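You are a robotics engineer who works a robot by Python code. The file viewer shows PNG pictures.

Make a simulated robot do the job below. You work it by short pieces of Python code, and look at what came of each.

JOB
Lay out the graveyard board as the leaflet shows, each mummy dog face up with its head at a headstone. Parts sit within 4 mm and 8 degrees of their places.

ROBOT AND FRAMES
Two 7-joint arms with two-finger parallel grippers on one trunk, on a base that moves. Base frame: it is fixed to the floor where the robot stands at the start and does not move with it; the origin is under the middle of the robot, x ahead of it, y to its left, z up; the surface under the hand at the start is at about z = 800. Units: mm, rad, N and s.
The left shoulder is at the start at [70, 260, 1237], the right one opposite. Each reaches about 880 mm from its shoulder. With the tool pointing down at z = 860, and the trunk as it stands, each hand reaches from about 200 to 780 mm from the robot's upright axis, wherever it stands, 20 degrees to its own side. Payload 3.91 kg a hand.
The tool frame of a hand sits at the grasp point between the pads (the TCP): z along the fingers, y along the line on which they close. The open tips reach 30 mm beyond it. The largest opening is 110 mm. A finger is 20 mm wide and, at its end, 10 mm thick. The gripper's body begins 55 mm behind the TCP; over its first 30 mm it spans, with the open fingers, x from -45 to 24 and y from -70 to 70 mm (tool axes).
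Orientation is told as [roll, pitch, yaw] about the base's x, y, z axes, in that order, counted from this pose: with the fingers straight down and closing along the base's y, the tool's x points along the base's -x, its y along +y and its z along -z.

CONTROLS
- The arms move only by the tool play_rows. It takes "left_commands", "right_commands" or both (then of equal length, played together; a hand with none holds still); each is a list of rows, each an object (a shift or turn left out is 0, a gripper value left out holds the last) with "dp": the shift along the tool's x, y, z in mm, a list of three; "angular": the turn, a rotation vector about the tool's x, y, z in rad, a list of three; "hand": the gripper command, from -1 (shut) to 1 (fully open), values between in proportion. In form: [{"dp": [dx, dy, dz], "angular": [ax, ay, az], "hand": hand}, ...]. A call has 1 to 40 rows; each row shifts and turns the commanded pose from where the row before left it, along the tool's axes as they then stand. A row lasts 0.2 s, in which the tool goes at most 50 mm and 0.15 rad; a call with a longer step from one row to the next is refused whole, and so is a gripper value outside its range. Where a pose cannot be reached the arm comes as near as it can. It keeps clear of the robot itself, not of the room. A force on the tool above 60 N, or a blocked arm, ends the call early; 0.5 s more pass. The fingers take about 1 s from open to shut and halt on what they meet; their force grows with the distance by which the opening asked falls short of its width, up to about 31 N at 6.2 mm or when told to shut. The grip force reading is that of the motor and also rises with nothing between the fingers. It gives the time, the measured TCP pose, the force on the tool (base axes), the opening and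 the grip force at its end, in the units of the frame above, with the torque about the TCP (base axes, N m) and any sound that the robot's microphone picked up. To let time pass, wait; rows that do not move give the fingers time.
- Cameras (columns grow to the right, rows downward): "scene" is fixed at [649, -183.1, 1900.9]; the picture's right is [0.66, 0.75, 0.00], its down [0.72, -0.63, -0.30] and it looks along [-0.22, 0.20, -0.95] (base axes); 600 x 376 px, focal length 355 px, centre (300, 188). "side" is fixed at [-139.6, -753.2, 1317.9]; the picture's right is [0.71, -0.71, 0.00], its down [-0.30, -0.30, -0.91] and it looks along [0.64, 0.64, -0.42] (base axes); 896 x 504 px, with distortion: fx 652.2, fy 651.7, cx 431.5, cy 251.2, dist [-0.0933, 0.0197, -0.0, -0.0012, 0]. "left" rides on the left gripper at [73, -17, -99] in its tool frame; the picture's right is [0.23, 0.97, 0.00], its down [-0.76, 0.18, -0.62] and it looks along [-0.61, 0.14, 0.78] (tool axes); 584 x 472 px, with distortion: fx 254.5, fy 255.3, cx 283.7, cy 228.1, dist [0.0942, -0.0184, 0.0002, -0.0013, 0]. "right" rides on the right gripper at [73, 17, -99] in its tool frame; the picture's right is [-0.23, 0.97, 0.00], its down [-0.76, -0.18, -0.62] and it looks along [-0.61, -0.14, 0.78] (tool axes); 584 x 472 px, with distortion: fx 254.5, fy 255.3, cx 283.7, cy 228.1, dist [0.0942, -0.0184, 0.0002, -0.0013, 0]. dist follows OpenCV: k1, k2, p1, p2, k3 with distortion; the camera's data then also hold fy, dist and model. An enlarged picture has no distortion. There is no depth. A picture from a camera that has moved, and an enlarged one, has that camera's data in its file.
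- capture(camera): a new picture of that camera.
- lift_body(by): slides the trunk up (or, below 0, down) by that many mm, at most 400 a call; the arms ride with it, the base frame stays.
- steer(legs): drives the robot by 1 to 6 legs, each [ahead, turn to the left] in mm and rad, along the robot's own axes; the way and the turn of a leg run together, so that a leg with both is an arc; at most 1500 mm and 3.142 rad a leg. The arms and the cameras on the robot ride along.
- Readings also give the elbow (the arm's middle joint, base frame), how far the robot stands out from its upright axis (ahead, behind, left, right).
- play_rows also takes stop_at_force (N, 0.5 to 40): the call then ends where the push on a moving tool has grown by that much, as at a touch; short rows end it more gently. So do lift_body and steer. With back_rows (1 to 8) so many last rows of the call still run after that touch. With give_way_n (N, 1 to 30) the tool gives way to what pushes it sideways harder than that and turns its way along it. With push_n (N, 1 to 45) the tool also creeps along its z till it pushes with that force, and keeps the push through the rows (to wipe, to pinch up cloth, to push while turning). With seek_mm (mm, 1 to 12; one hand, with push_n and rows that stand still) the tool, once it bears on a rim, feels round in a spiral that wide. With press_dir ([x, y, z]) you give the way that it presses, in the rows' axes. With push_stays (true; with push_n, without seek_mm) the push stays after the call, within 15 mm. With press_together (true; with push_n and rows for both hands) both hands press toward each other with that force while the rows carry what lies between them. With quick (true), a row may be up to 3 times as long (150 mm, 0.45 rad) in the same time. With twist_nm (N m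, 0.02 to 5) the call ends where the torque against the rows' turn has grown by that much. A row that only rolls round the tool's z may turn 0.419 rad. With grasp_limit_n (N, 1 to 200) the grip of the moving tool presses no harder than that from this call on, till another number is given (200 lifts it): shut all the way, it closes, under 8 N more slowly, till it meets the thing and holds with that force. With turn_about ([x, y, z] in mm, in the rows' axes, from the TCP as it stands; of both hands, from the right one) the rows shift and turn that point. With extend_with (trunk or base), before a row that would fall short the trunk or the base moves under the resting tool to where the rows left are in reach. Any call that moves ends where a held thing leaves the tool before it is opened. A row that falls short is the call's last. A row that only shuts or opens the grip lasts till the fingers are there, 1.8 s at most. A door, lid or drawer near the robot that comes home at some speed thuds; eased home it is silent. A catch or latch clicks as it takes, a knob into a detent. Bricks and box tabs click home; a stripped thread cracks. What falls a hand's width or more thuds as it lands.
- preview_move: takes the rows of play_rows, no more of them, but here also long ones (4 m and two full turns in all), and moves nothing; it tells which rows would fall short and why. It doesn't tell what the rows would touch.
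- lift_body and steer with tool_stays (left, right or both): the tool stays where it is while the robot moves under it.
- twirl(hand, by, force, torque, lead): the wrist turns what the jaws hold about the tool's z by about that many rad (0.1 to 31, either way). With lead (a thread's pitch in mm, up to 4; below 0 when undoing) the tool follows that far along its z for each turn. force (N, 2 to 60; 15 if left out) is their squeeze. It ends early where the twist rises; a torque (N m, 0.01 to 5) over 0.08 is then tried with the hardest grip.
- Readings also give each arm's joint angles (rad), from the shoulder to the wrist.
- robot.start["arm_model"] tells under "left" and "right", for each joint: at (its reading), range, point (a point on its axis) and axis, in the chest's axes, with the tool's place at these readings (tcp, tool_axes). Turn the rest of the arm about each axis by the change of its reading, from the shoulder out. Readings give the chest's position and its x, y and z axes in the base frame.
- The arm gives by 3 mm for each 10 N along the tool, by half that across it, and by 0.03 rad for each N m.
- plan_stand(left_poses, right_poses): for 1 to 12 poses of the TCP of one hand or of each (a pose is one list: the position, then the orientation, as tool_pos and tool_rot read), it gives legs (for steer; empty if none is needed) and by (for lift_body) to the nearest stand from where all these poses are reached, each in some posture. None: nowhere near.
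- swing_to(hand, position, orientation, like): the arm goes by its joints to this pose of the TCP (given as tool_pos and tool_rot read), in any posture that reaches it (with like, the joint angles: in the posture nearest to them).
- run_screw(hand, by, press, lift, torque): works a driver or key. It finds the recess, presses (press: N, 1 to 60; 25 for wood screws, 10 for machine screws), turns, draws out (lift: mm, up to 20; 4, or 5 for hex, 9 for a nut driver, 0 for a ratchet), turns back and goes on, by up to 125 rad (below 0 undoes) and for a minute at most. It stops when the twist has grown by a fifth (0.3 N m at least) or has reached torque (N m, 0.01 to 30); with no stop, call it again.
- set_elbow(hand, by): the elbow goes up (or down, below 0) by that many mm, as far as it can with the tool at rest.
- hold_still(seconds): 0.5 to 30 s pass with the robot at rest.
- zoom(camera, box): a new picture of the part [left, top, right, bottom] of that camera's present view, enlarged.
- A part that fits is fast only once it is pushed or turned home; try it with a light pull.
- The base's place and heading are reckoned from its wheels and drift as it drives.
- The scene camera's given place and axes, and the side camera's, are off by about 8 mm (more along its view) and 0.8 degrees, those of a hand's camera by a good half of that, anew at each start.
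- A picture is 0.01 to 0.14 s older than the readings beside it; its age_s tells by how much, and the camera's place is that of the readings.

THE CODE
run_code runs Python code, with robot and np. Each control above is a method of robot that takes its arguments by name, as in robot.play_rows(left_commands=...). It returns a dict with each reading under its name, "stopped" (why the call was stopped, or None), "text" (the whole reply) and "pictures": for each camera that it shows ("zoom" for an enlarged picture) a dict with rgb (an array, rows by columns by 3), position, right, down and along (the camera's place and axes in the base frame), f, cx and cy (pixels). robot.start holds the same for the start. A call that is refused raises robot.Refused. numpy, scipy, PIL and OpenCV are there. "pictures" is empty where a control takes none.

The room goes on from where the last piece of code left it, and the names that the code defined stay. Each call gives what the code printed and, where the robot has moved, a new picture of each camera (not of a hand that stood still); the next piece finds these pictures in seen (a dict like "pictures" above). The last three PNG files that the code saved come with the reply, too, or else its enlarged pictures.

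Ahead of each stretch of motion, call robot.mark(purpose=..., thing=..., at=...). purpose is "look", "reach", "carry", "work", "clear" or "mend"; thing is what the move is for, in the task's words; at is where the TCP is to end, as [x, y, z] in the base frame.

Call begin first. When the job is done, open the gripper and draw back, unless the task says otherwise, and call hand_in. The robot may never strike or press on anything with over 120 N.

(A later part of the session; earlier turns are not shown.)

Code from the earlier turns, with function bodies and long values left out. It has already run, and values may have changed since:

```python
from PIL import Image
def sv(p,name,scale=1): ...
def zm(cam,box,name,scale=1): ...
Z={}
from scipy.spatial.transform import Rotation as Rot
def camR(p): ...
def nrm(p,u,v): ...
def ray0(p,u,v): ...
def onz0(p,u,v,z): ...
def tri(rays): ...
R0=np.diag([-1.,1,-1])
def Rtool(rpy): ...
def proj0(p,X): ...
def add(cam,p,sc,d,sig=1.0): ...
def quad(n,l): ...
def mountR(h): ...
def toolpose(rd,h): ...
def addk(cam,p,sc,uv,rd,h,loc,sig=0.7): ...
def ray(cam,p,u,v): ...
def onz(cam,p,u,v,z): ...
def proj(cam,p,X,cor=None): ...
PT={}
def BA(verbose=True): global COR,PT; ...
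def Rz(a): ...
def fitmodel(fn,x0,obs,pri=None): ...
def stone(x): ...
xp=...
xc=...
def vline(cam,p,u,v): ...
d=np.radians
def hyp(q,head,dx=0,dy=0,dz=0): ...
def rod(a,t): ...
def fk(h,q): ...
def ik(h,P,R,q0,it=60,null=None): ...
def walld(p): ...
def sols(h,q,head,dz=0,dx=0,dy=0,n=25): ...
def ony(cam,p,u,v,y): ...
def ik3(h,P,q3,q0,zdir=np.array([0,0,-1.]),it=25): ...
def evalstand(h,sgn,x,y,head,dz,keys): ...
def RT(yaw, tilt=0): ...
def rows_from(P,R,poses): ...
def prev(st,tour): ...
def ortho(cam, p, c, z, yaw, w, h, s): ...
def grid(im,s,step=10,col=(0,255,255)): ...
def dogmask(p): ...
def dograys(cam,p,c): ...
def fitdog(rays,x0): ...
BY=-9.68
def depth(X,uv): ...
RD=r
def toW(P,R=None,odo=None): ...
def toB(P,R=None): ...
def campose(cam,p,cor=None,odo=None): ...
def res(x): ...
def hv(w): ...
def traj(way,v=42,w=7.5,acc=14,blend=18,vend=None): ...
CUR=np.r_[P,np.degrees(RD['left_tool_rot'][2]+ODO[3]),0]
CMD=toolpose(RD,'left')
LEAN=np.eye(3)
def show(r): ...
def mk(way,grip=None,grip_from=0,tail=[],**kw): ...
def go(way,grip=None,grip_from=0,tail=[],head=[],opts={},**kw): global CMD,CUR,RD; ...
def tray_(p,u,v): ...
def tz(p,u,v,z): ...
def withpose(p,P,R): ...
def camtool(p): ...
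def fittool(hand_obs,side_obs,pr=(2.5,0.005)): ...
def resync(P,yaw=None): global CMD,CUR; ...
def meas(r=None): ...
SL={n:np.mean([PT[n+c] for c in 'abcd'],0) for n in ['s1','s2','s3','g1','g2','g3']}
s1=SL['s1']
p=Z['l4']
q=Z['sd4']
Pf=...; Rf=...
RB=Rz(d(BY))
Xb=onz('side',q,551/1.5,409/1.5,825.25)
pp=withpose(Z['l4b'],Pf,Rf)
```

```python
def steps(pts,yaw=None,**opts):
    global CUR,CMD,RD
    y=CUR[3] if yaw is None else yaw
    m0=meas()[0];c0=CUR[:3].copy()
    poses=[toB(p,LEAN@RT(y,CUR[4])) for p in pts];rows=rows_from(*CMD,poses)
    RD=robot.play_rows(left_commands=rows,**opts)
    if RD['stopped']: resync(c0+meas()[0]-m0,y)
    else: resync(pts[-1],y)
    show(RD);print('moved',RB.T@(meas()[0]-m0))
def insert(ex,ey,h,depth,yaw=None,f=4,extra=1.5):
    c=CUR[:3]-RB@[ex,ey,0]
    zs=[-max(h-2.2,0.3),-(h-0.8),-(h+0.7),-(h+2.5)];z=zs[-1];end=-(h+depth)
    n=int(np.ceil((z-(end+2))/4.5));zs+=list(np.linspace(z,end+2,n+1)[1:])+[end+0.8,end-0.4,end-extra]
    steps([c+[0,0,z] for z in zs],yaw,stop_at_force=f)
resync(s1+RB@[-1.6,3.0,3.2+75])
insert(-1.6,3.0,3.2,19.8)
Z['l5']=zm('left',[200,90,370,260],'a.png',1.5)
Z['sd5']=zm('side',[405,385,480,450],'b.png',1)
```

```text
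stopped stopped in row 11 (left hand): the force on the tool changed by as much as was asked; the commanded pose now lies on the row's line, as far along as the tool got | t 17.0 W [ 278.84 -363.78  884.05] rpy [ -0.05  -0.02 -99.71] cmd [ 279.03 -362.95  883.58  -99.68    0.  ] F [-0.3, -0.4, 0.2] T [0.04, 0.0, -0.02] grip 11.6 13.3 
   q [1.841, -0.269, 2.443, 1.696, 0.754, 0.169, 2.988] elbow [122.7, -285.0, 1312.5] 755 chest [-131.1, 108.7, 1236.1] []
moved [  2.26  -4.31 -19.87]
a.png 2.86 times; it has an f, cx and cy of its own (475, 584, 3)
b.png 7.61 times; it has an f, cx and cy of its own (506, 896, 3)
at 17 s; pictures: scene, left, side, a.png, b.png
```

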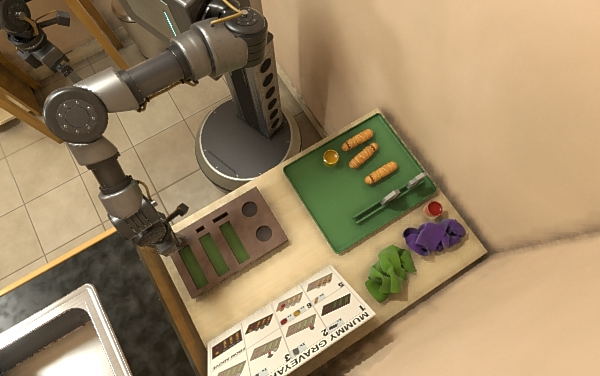

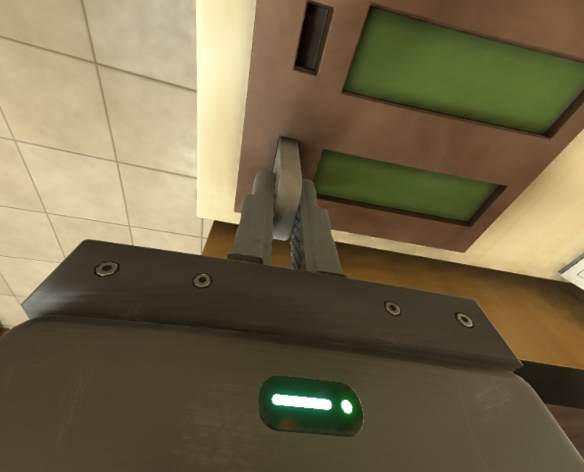

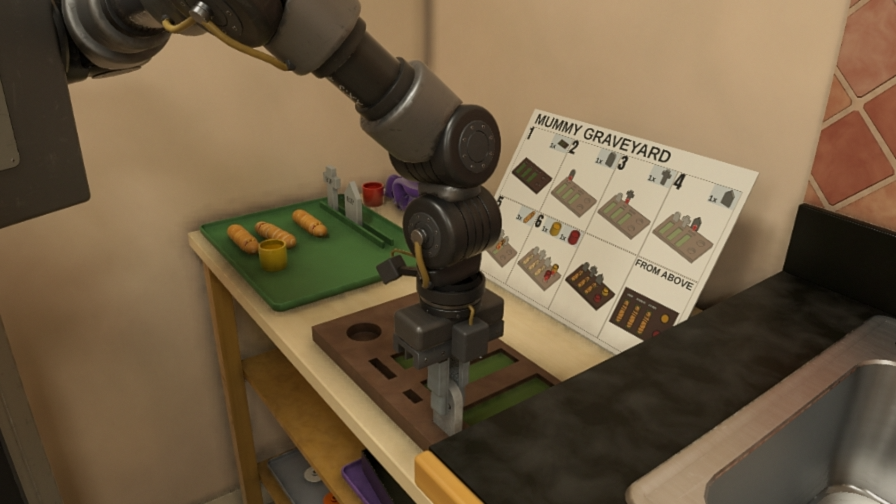

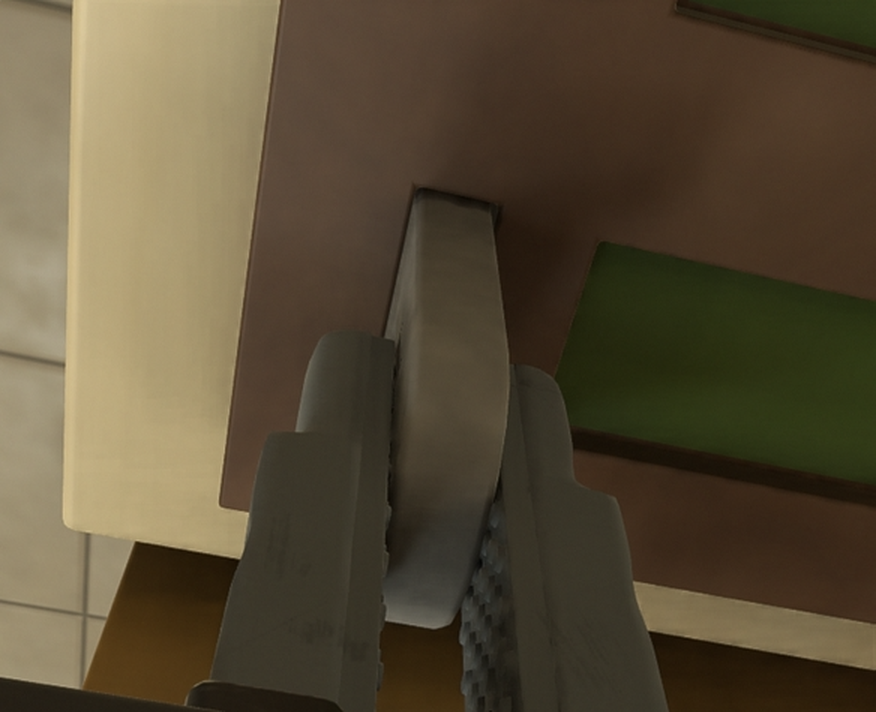

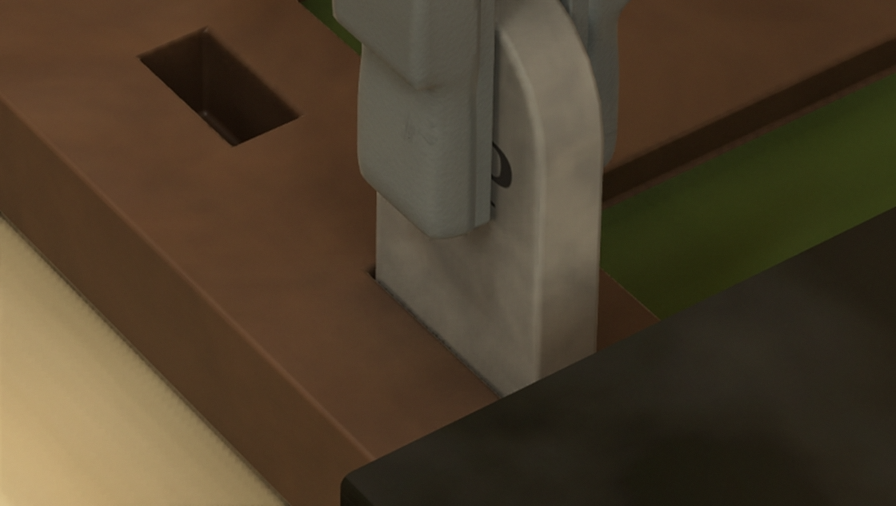

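```python
def zon(cam,p,u,v,X):
    o,dd=ray(cam,p,u,v);t=((X-o)[:2]@dd[:2])/(dd[:2]@dd[:2]);return (o+t*dd)[2]
Xc=onz('side',Z['sd4'],308/1.5,43/1.5,824.8);print('slot floor z',zon('side',Z['sd4'],306/1.5,170/1.5,Xc))
p=Z['l5'];q=Z['sd5']
Pf,Rf=fittool([(p,1.5,(503,204),PT['s1c']),(p,1.5,(414,184),PT['s1b']),(p,1.5,(600,240),PT['g1b']),(p,1.5,(219,506),PT['Ba']),(p,1.5,(671,13),PT['g2a'])],[('side',q,1,(490,221),(-10,-6.3,30))])
print('bottom',Pf[2]-75)
```

```text
slot floor z 807.9627244859278
fit-meas [-0.43  2.22  1.24] [ 0.03 -0.17 -0.1 ] res [0.76 0.52 0.06 0.32 0.7  0.59] tool [ 278.41 -361.56  885.29] tool-cmd [-0.62  1.39  1.71]
bottom 810.2929565373694
at 17 s; pictures: none, as the robot has not moved
```

```python
def mark(pu,th,P): robot.mark(purpose=pu,thing=th,at=[round(float(v),1) for v in toB(P[:3])])
resync([278.6,-362.3,883.3])
x,y=CUR[:2]
mark('clear','round headstone',[x,y,932])
go([[x,y,932,CUR[3]]],head=[{'hand':hv(32)}])
mark('reach','cross headstone',[620.2,297.2,894])
go([[340,-310,955,-120],[470,-120,960,-190],[590,190,962,-275],[620.2,297.2,958,-279.7],[620.2,297.2,943,-279.7]],blend=10,w=8.2)
Z['l6']=zm('left',[170,40,400,260],'a.png',2)
Z['sd6']=zm('side',[300,135,380,225],'b.png',1.5)
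Z['sd6b']=zm('side',[405,355,490,450],'c.png',1)
```

```text
6 rows
stopped None | t 19.2 W [ 278.81 -367.99  933.4 ] rpy [ -0.08  -0.14 -99.78] cmd [ 278.6  -362.3   932.    -99.68    0.  ] F [-0.2, -1.0, -0.4] T [0.0, 0.03, -0.01] grip 31.8 0.1 
   q [1.943, -0.286, 2.417, 1.742, 0.798, 0.239, 2.976] elbow [114.3, -275.5, 1349.8] 747 chest [-131.0, 108.4, 1236.1] []
28 rows
stopped None | t 25.0 W [622.29 298.48 942.84] rpy [-0.05 -0.09 80.3 ] cmd [ 620.2  297.2  943.  -279.7    0. ] F [-1.0, 0.7, 0.1] T [0.02, -0.01, 0.02] grip 31.8 0.0 
   q [2.171, 1.309, 1.368, 1.403, 1.213, 0.208, -1.536] elbow [515.7, 102.3, 1284.4] 307 chest [-128.9, 110.0, 1238.8] []
a.png 2.24 times; it has an f, cx and cy of its own (475, 584, 3)
b.png 5.57 times; it has an f, cx and cy of its own (506, 896, 3)
c.png 5.23 times; it has an f, cx and cy of its own (506, 896, 3)
at 25 s; pictures: scene, left, side, a.png, b.png, c.png
```

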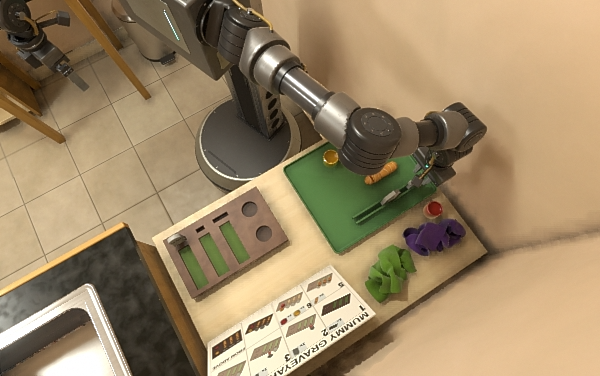

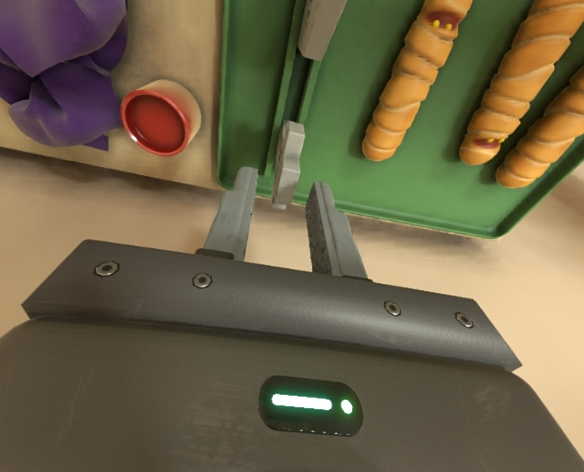

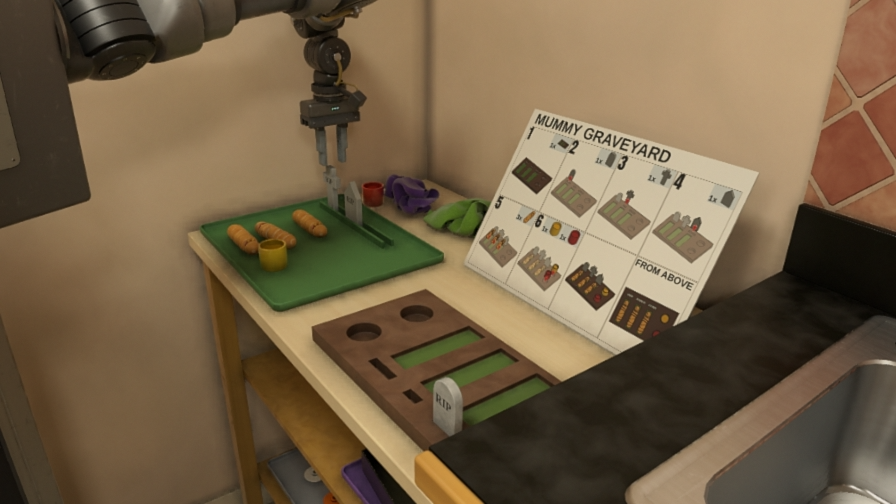

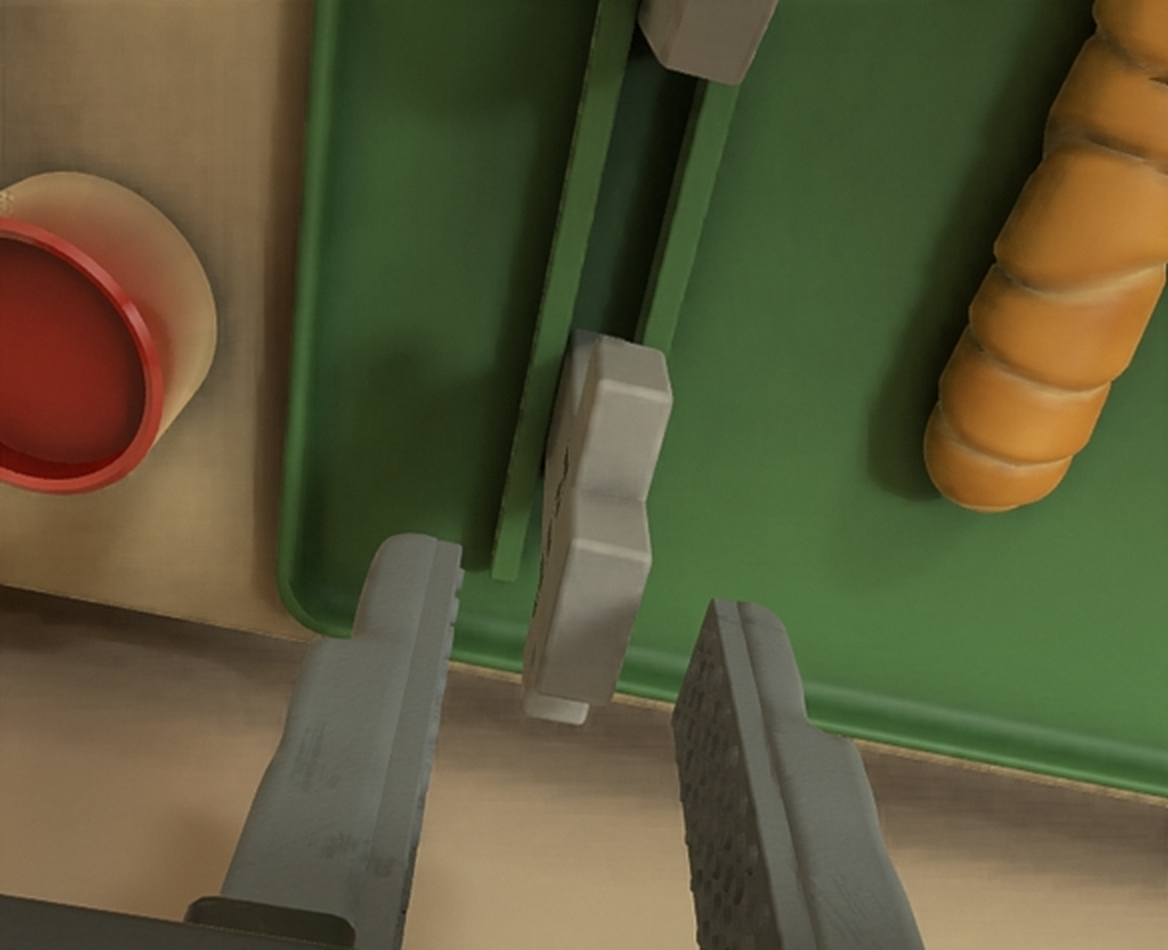

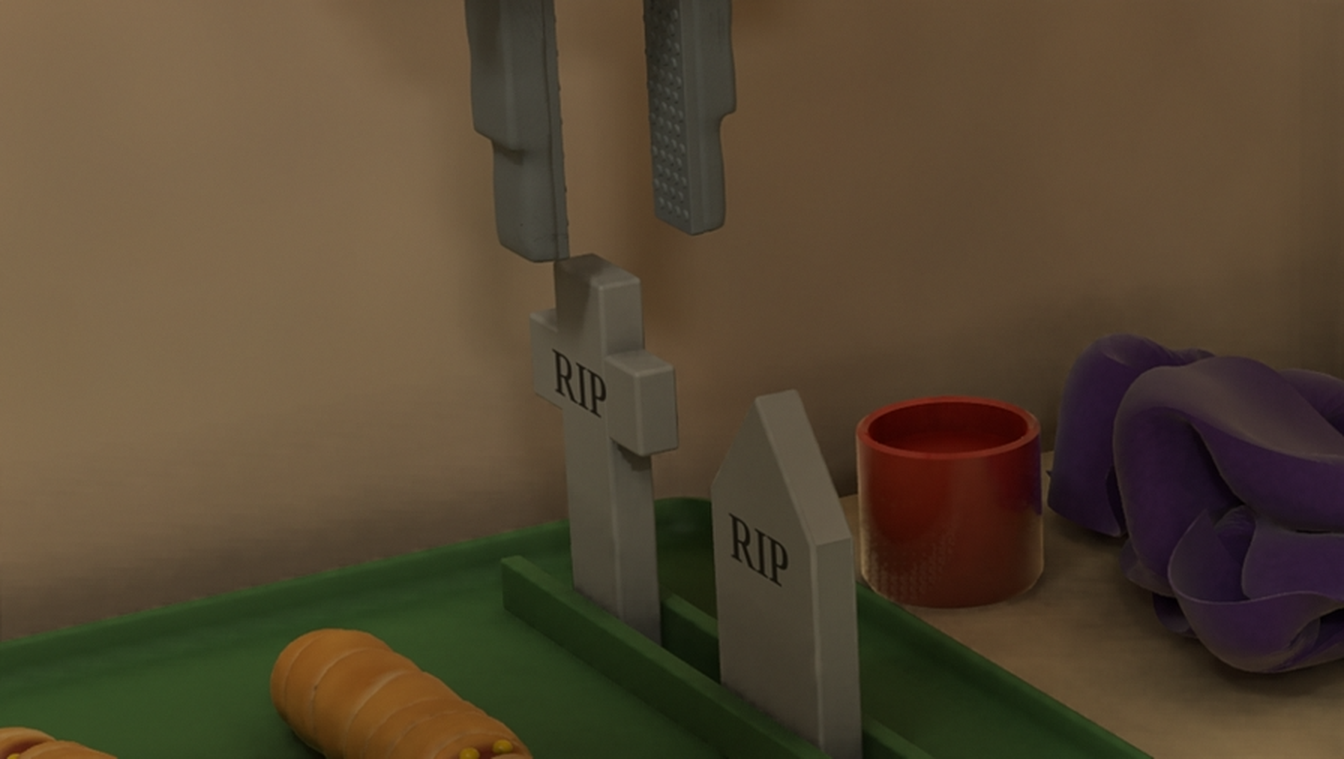

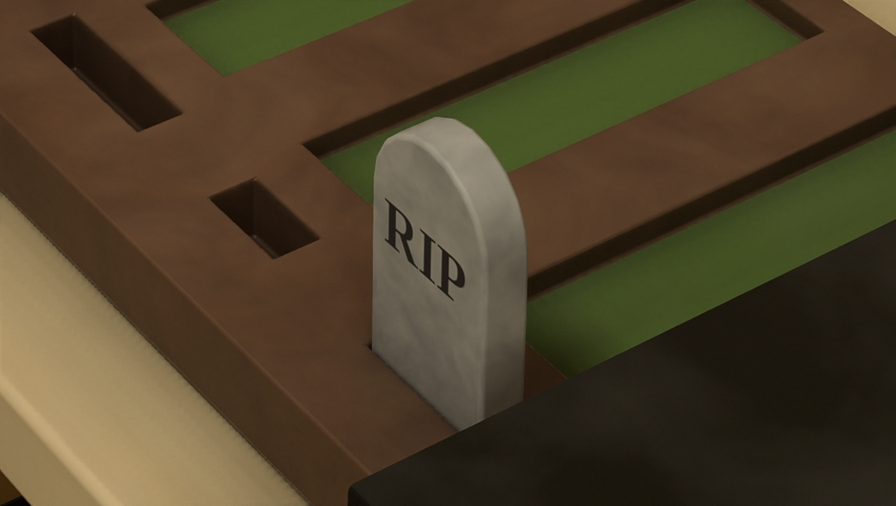

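```python
M=stone(xc);Mp=stone(xp);p=Z['l6'];q=Z['sd6']
Pf,Rf=fittool([(p,2,(571,539),M['fr2']),(p,2,(652,560),M['nr2']),(p,2,(535,692),M['fl2']),(p,2,(609,707),M['nl2']),(p,2,(596,380),M['fR1']),(p,2,(673,399),M['nR1']),(p,2,(596,332),M['fR0']),(p,2,(666,351),M['nR0']),(p,2,(586,726),M['nL1']),(p,2,(663,66),Mp['fl1']),(p,2,(741,87),Mp['nl1'])],[('side',q,1.5,(656,216),(-10,-16.4,30)),('side',q,1.5,(692,237),(10,-16.4,30)),('side',q,1.5,(569,257),(10,16.4,30))])
print('cross top in tool',Rf.T@(np.array([xc[0],xc[1],xc[7]])-Pf))
Z['l6r']=withpose(zm('left',[40,20,240,200],'a.png',1),Pf,Rf)
Image.fromarray(np.hstack([grid(ortho('left',Z['l6r'],[720,284.5],842,0,140,140,4),4),grid(ortho('scene',Z['sc_wall'],[720,284.5],842,0,140,140,4),4)])).save('b.png')
```

```text
fit-meas [ 0.59 -4.93 -0.49] [-0.1  -0.06 -0.17] res [0.5  0.54 0.71 0.53 0.57 0.58 0.46 0.31 0.59 0.24 0.55 0.49 0.4  0.83] tool [622.87 293.56 942.35] tool-cmd [ 2.67 -3.64 -0.65]
cross top in tool [-3.13  3.39 38.46]
a.png 2.78 times; it has an f, cx and cy of its own (475, 584, 3)
at 25 s; pictures: a.png, b.png
```

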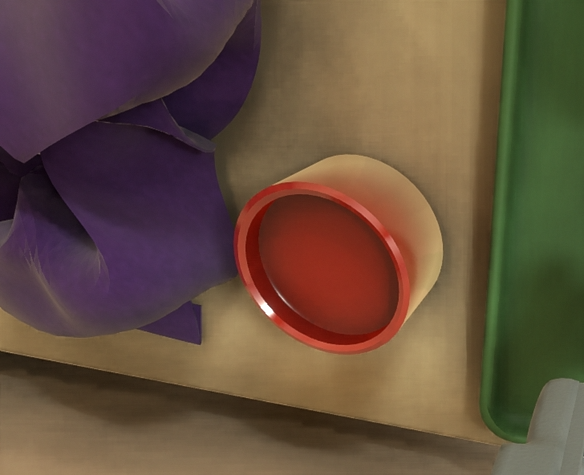

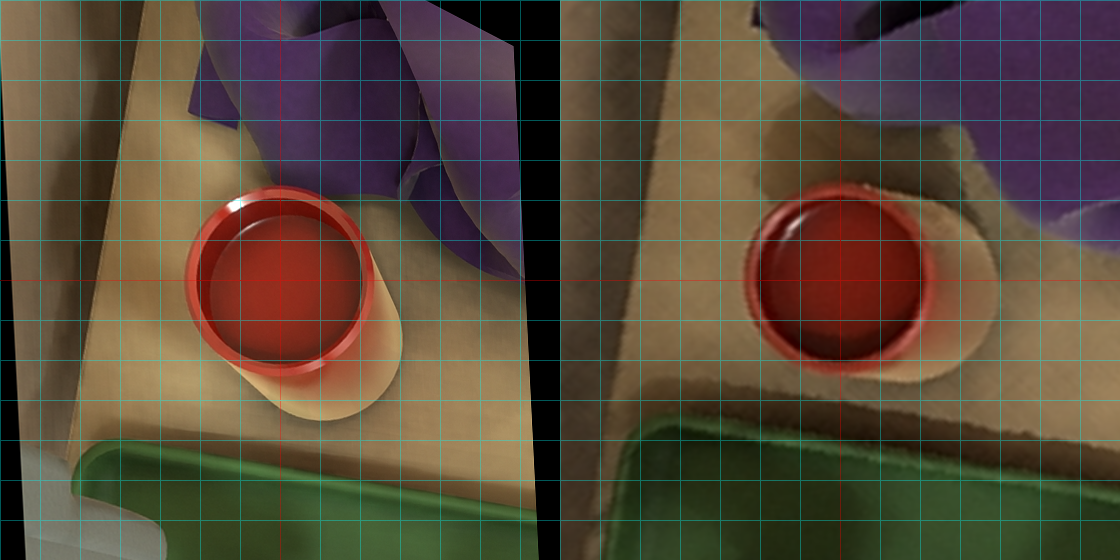

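```python
resync(Pf)
r=go([[620.2,297.2,925,-279.7],[620.2,297.2,894,-279.7]],blend=5,tail=[{'hand':-1}])
Z['l7']=zm('left',[200,90,370,260],'a.png',2)
Z['sd7']=zm('side',[300,145,380,225],'b.png',1.5)
```

```text
6 rows
stopped None | t 27.8 W [621.44 299.28 896.29] rpy [ 0.1  -0.17 80.24] cmd [ 620.2  297.2  894.  -279.7    0. ] F [-0.4, -0.2, 1.1] T [-0.01, 0.03, -0.02] grip 11.9 13.3 
   q [2.173, 1.36, 1.517, 1.382, 1.058, 0.213, -1.574] elbow [516.1, 118.1, 1267.1] 291 chest [-129.2, 110.0, 1238.8] []
a.png 2.86 times; it has an f, cx and cy of its own (475, 584, 3)
b.png 6.26 times; it has an f, cx and cy of its own (506, 896, 3)
at 28 s; pictures: scene, left, side, a.png, b.png
```

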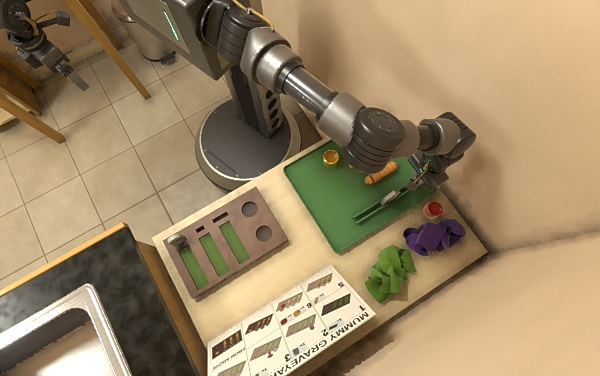

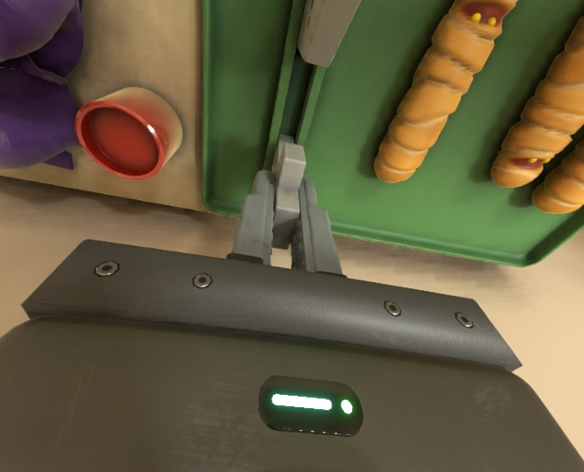

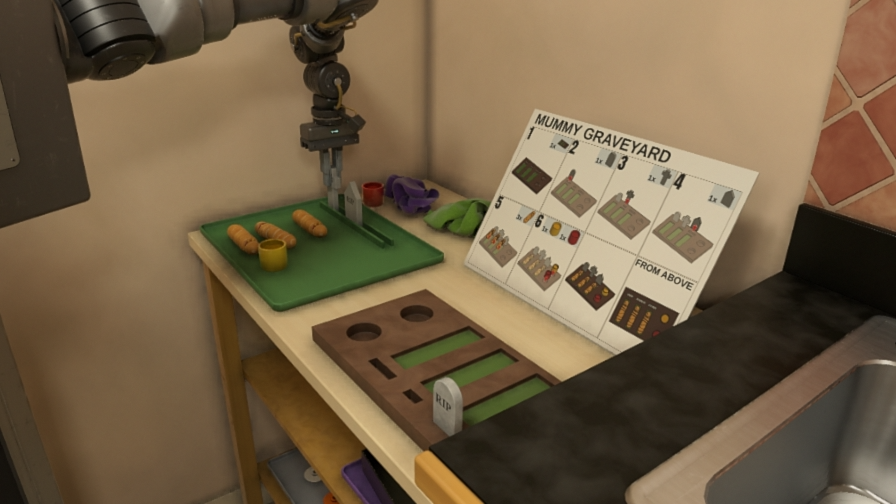

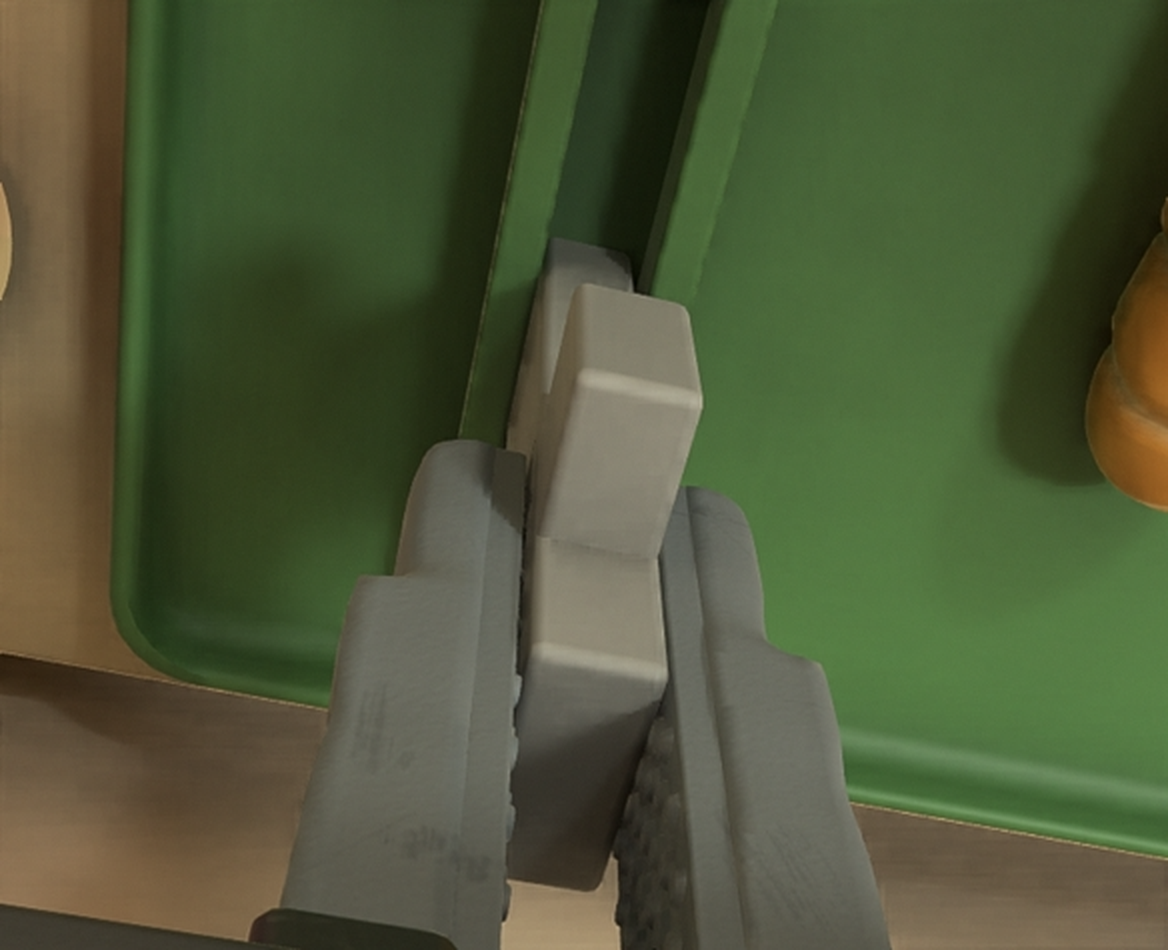

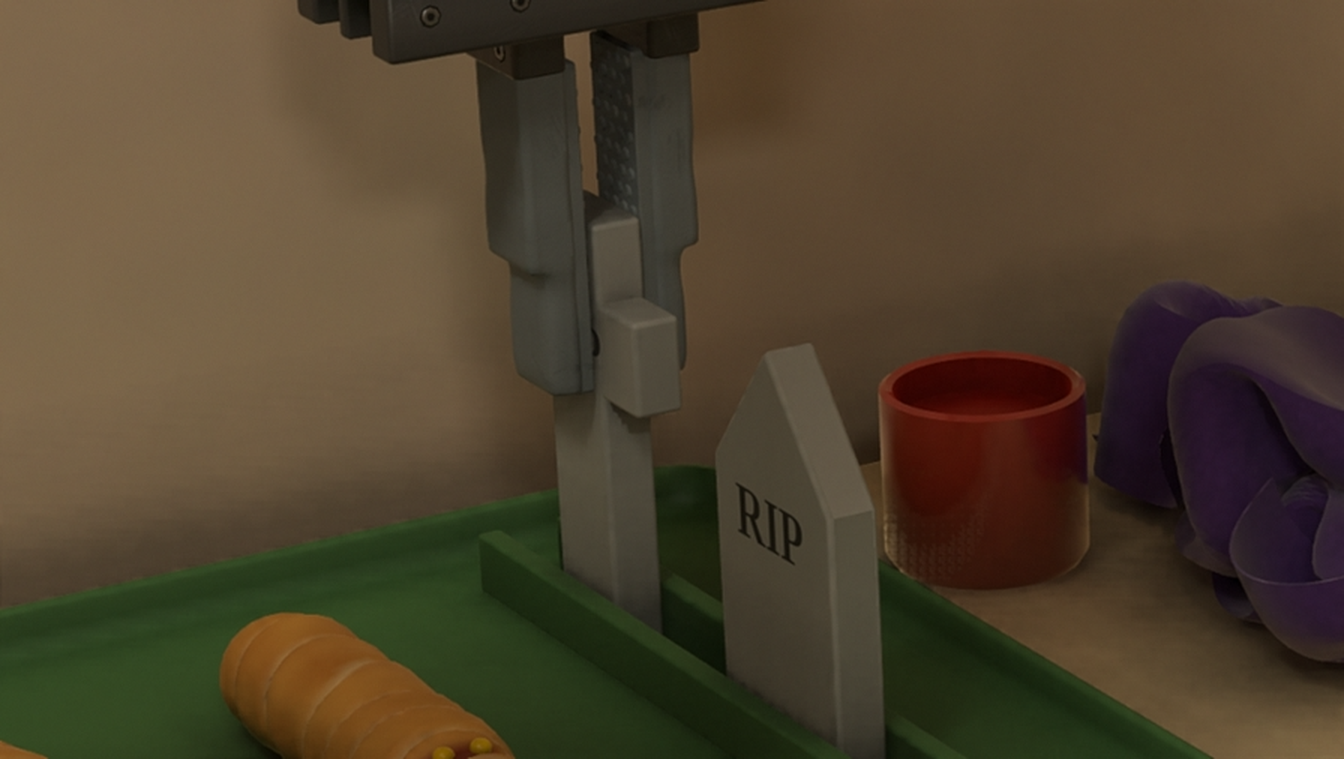

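```python
print(tz(Z['l7'],551/2,237/2,89),tz(Z['l7'],631/2,254/2,89),tz(Z['l7'],579/2,372/2,8.6),tz(Z['l7'],704/2,399/2,8.6))
s2=SL['s2'];t=s2+[2.2,-3,0]
mark('carry','cross headstone',[s2[0],s2[1],896.5])
r=go([[620.2,297.2,952,-279.7],[535,285,954,-279.7],[430,-130,950,-279.7],[t[0],t[1],944,-279.7],[t[0],t[1],919,-279.7]],blend=12)
Z['l8']=zm('left',[200,90,370,260],'a.png',2)
Z['sd8']=zm('side',[380,350,455,420],'b.png',1.5)
Z['l8b']=zm('left',[0,0,340,260],'c.png',2)
```

```text
[12.14 -5.39 89.  ] [12.29  5.39 89.  ] [28.27 -5.36  8.6 ] [28.26  5.19  8.6 ]
23 rows
stopped None | t 32.8 W [ 288.94 -292.28  921.82] rpy [ 0.06 -0.28 80.35] cmd [ 292.29 -296.04  919.   -279.7     0.  ] F [-0.2, 0.1, -0.9] T [0.01, 0.01, 0.02] grip 11.5 13.7 
   q [1.888, -0.328, 2.285, 1.981, 0.902, 0.058, -0.332] elbow [105.9, -279.4, 1334.0] 753 chest [-129.6, 109.1, 1235.3] []
a.png 2.86 times; it has an f, cx and cy of its own (475, 584, 3)
b.png 7.12 times; it has an f, cx and cy of its own (506, 896, 3)
c.png 1.84 times; it has an f, cx and cy of its own (475, 584, 3)
at 33 s; pictures: scene, left, side, a.png, b.png, c.png
```

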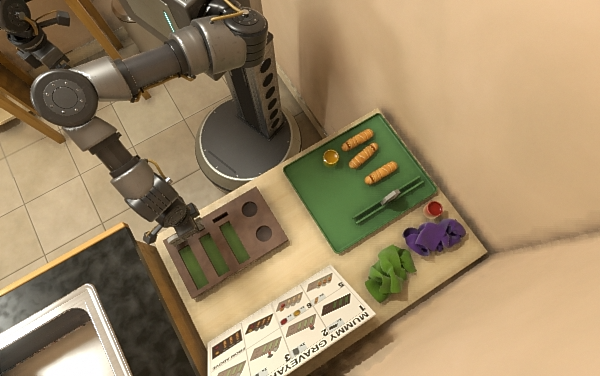

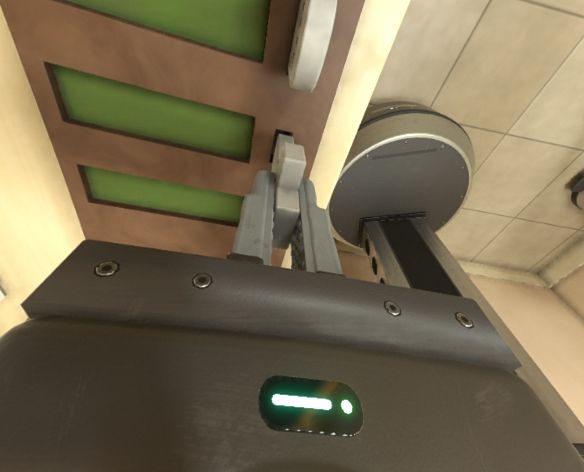

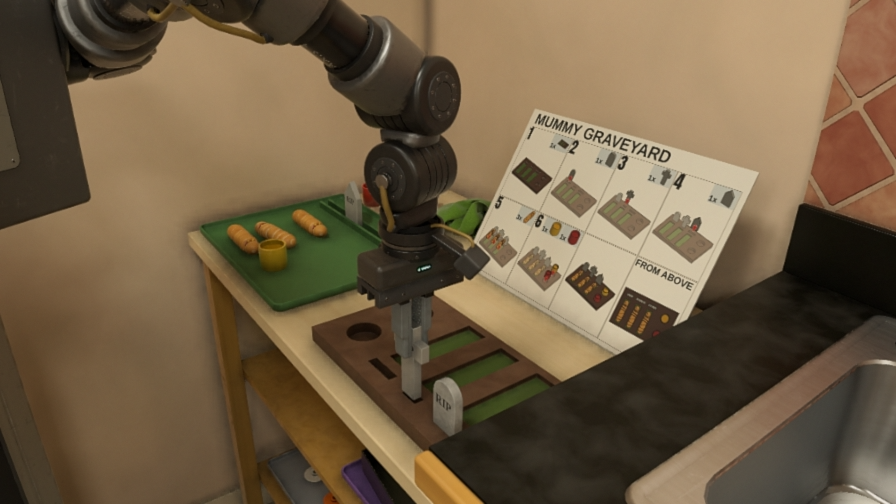

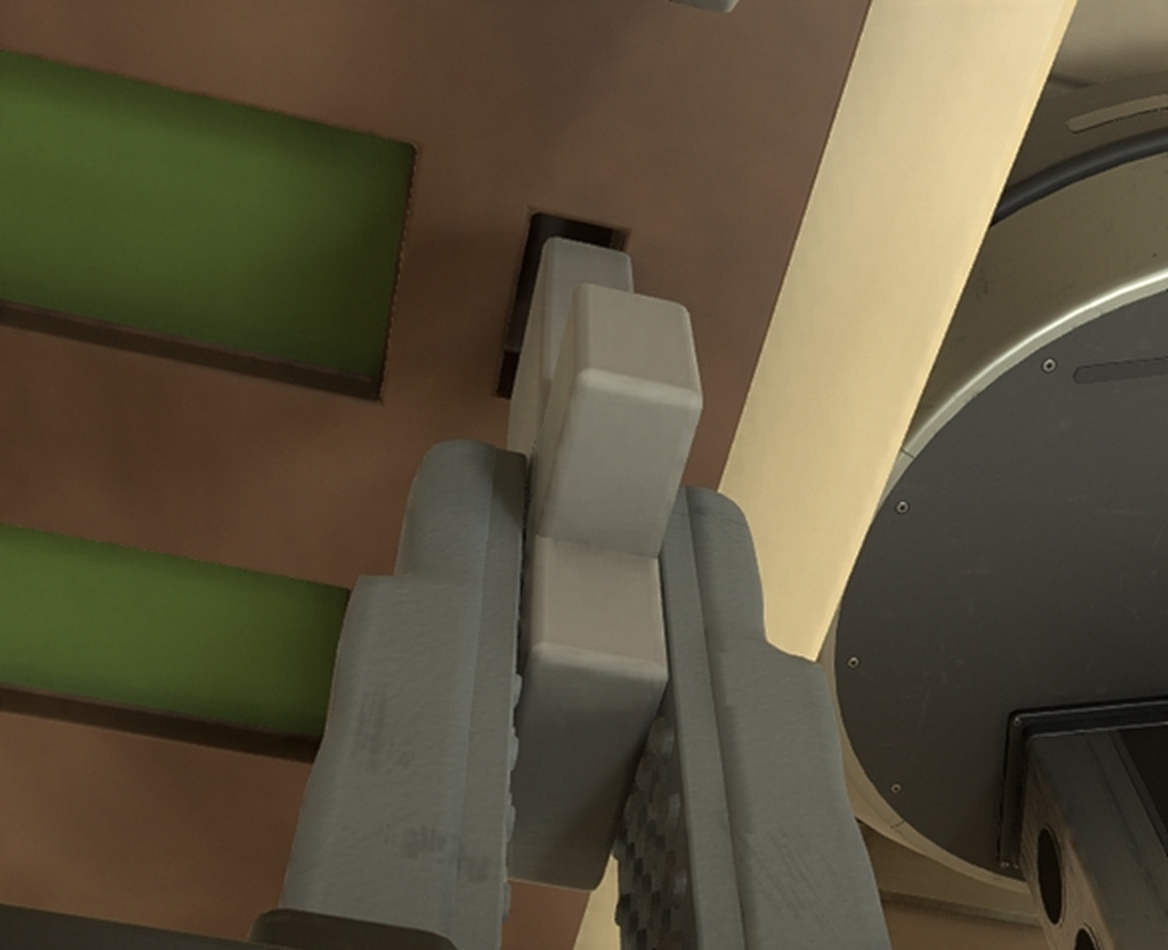

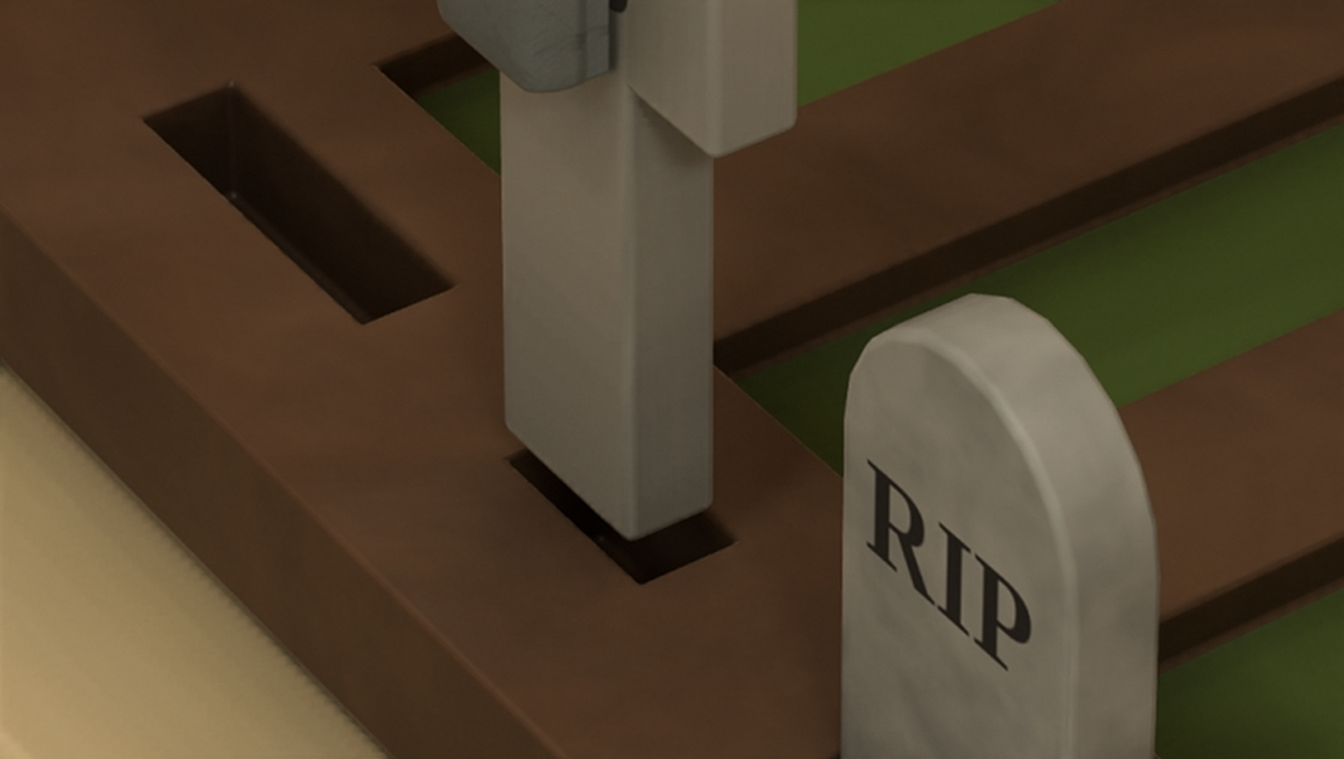

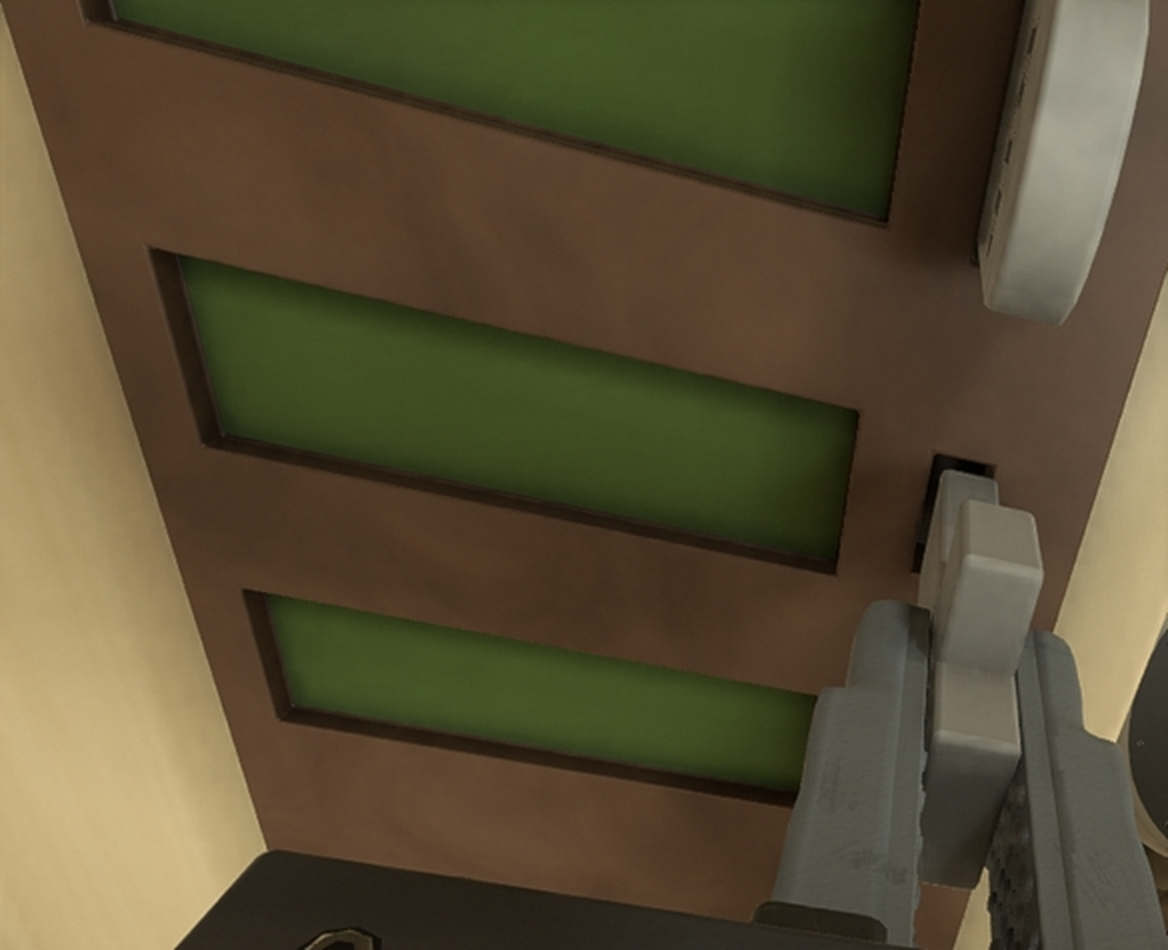

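```python
p=Z['l8'];q=Z['sd8'];pb=Z['l8b']
Pf,Rf=fittool([(p,2,(529,206),PT['s2d']),(p,2,(632,229),PT['s2a']),(p,2,(493,399),PT['s2c']),(p,2,(417,145),PT['g2a']),(p,2,(382,403),PT['g2b']),(pb,2,(147,246),PT['g2d']),(pb,2,(201,446),PT['g2c']),(pb,2,(242,589),PT['g3d']),(pb,2,(277,720),PT['g3c']),(pb,2,(889,227),PT['g1b']),(pb,2,(85,24),PT['g1c'])],[('side',q,1.5,(504,428),(-12.7,5.5,89)),('side',q,1.5,(633,543),(12.2,5.5,89)),('side',q,1.5,(713,507),(12.2,-5.5,89))])
print('bottom vs slot',RB.T@(Pf+Rf@[-0.25,0,89]-s2), np.degrees(Rot.from_matrix(Rf@R0).as_euler('xyz')))
so=lambda uv,z,s_=1.5: onz('side',q,uv[0]/s_,uv[1]/s_,z)
sc0=(so((503,459),825.25)+so((739,542),825.25))/2
for h in (4,4.5,5,5.5,6):
    a=(tz(p,529/2,206/2,89+h)+tz(p,632/2,229/2,89+h))/2-[12.2+1.0,0,0]
    b=RB.T@((so((504,428),825.25+h)+so((713,507),825.25+h))/2-sc0)
    print(h,'hand',a[1].round(2),a[0].round(2),'side',b[:2])
```

```text
fit-meas [-1.01 -0.96 -1.85] [-0.15 -0.42 -0.22] res [1.13 0.74 0.84 0.46 0.78 0.32 0.24 0.34 0.54 0.6  1.05 0.67 0.21 0.29] tool [ 287.93 -293.24  919.97] tool-cmd [-4.37  2.8   0.97]
bottom vs slot [-1.51  0.    5.7 ] [-0.38 -0.21 80.13]
4 hand -1.85 1.0 side [-0.71  1.39]
4.5 hand -1.81 0.85 side [-1.07  0.85]
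5 hand -1.78 0.69 side [-1.43  0.31]
5.5 hand -1.74 0.54 side [-1.79 -0.24]
6 hand -1.7 0.38 side [-2.15 -0.78]
at 33 s; pictures: none, as the robot has not moved
```

```python
resync(s2+RB@[-1.6,0.3,5.2+89])
insert(-1.6,0.3,5.2,17.8,f=4,extra=0.9)
Z['l9']=zm('left',[200,90,370,260],'a.png',1.5)
Z['sd9']=zm('side',[380,350,455,420],'b.png',1.5)
```

```text
stopped stopped in row 9 (left hand): the force on the tool changed by as much as was asked; the commanded pose now lies on the row's line, as far along as the tool got | t 35.1 W [ 291.23 -290.95  900.09] rpy [ 0.12 -0.24 80.21] cmd [ 290.85 -291.14  897.73 -279.7     0.  ] F [-1.5, -1.1, 0.5] T [-0.02, -0.01, 0.02] grip 11.5 13.9 
   q [1.838, -0.314, 2.295, 1.951, 0.89, 0.021, -0.319] elbow [106.3, -282.7, 1313.3] 756 chest [-129.6, 109.0, 1235.3] []
moved [  2.03   1.7  -21.74]
a.png 2.86 times; it has an f, cx and cy of its own (475, 584, 3)
b.png 7.12 times; it has an f, cx and cy of its own (506, 896, 3)
at 35 s; pictures: scene, left, side, a.png, b.png
```

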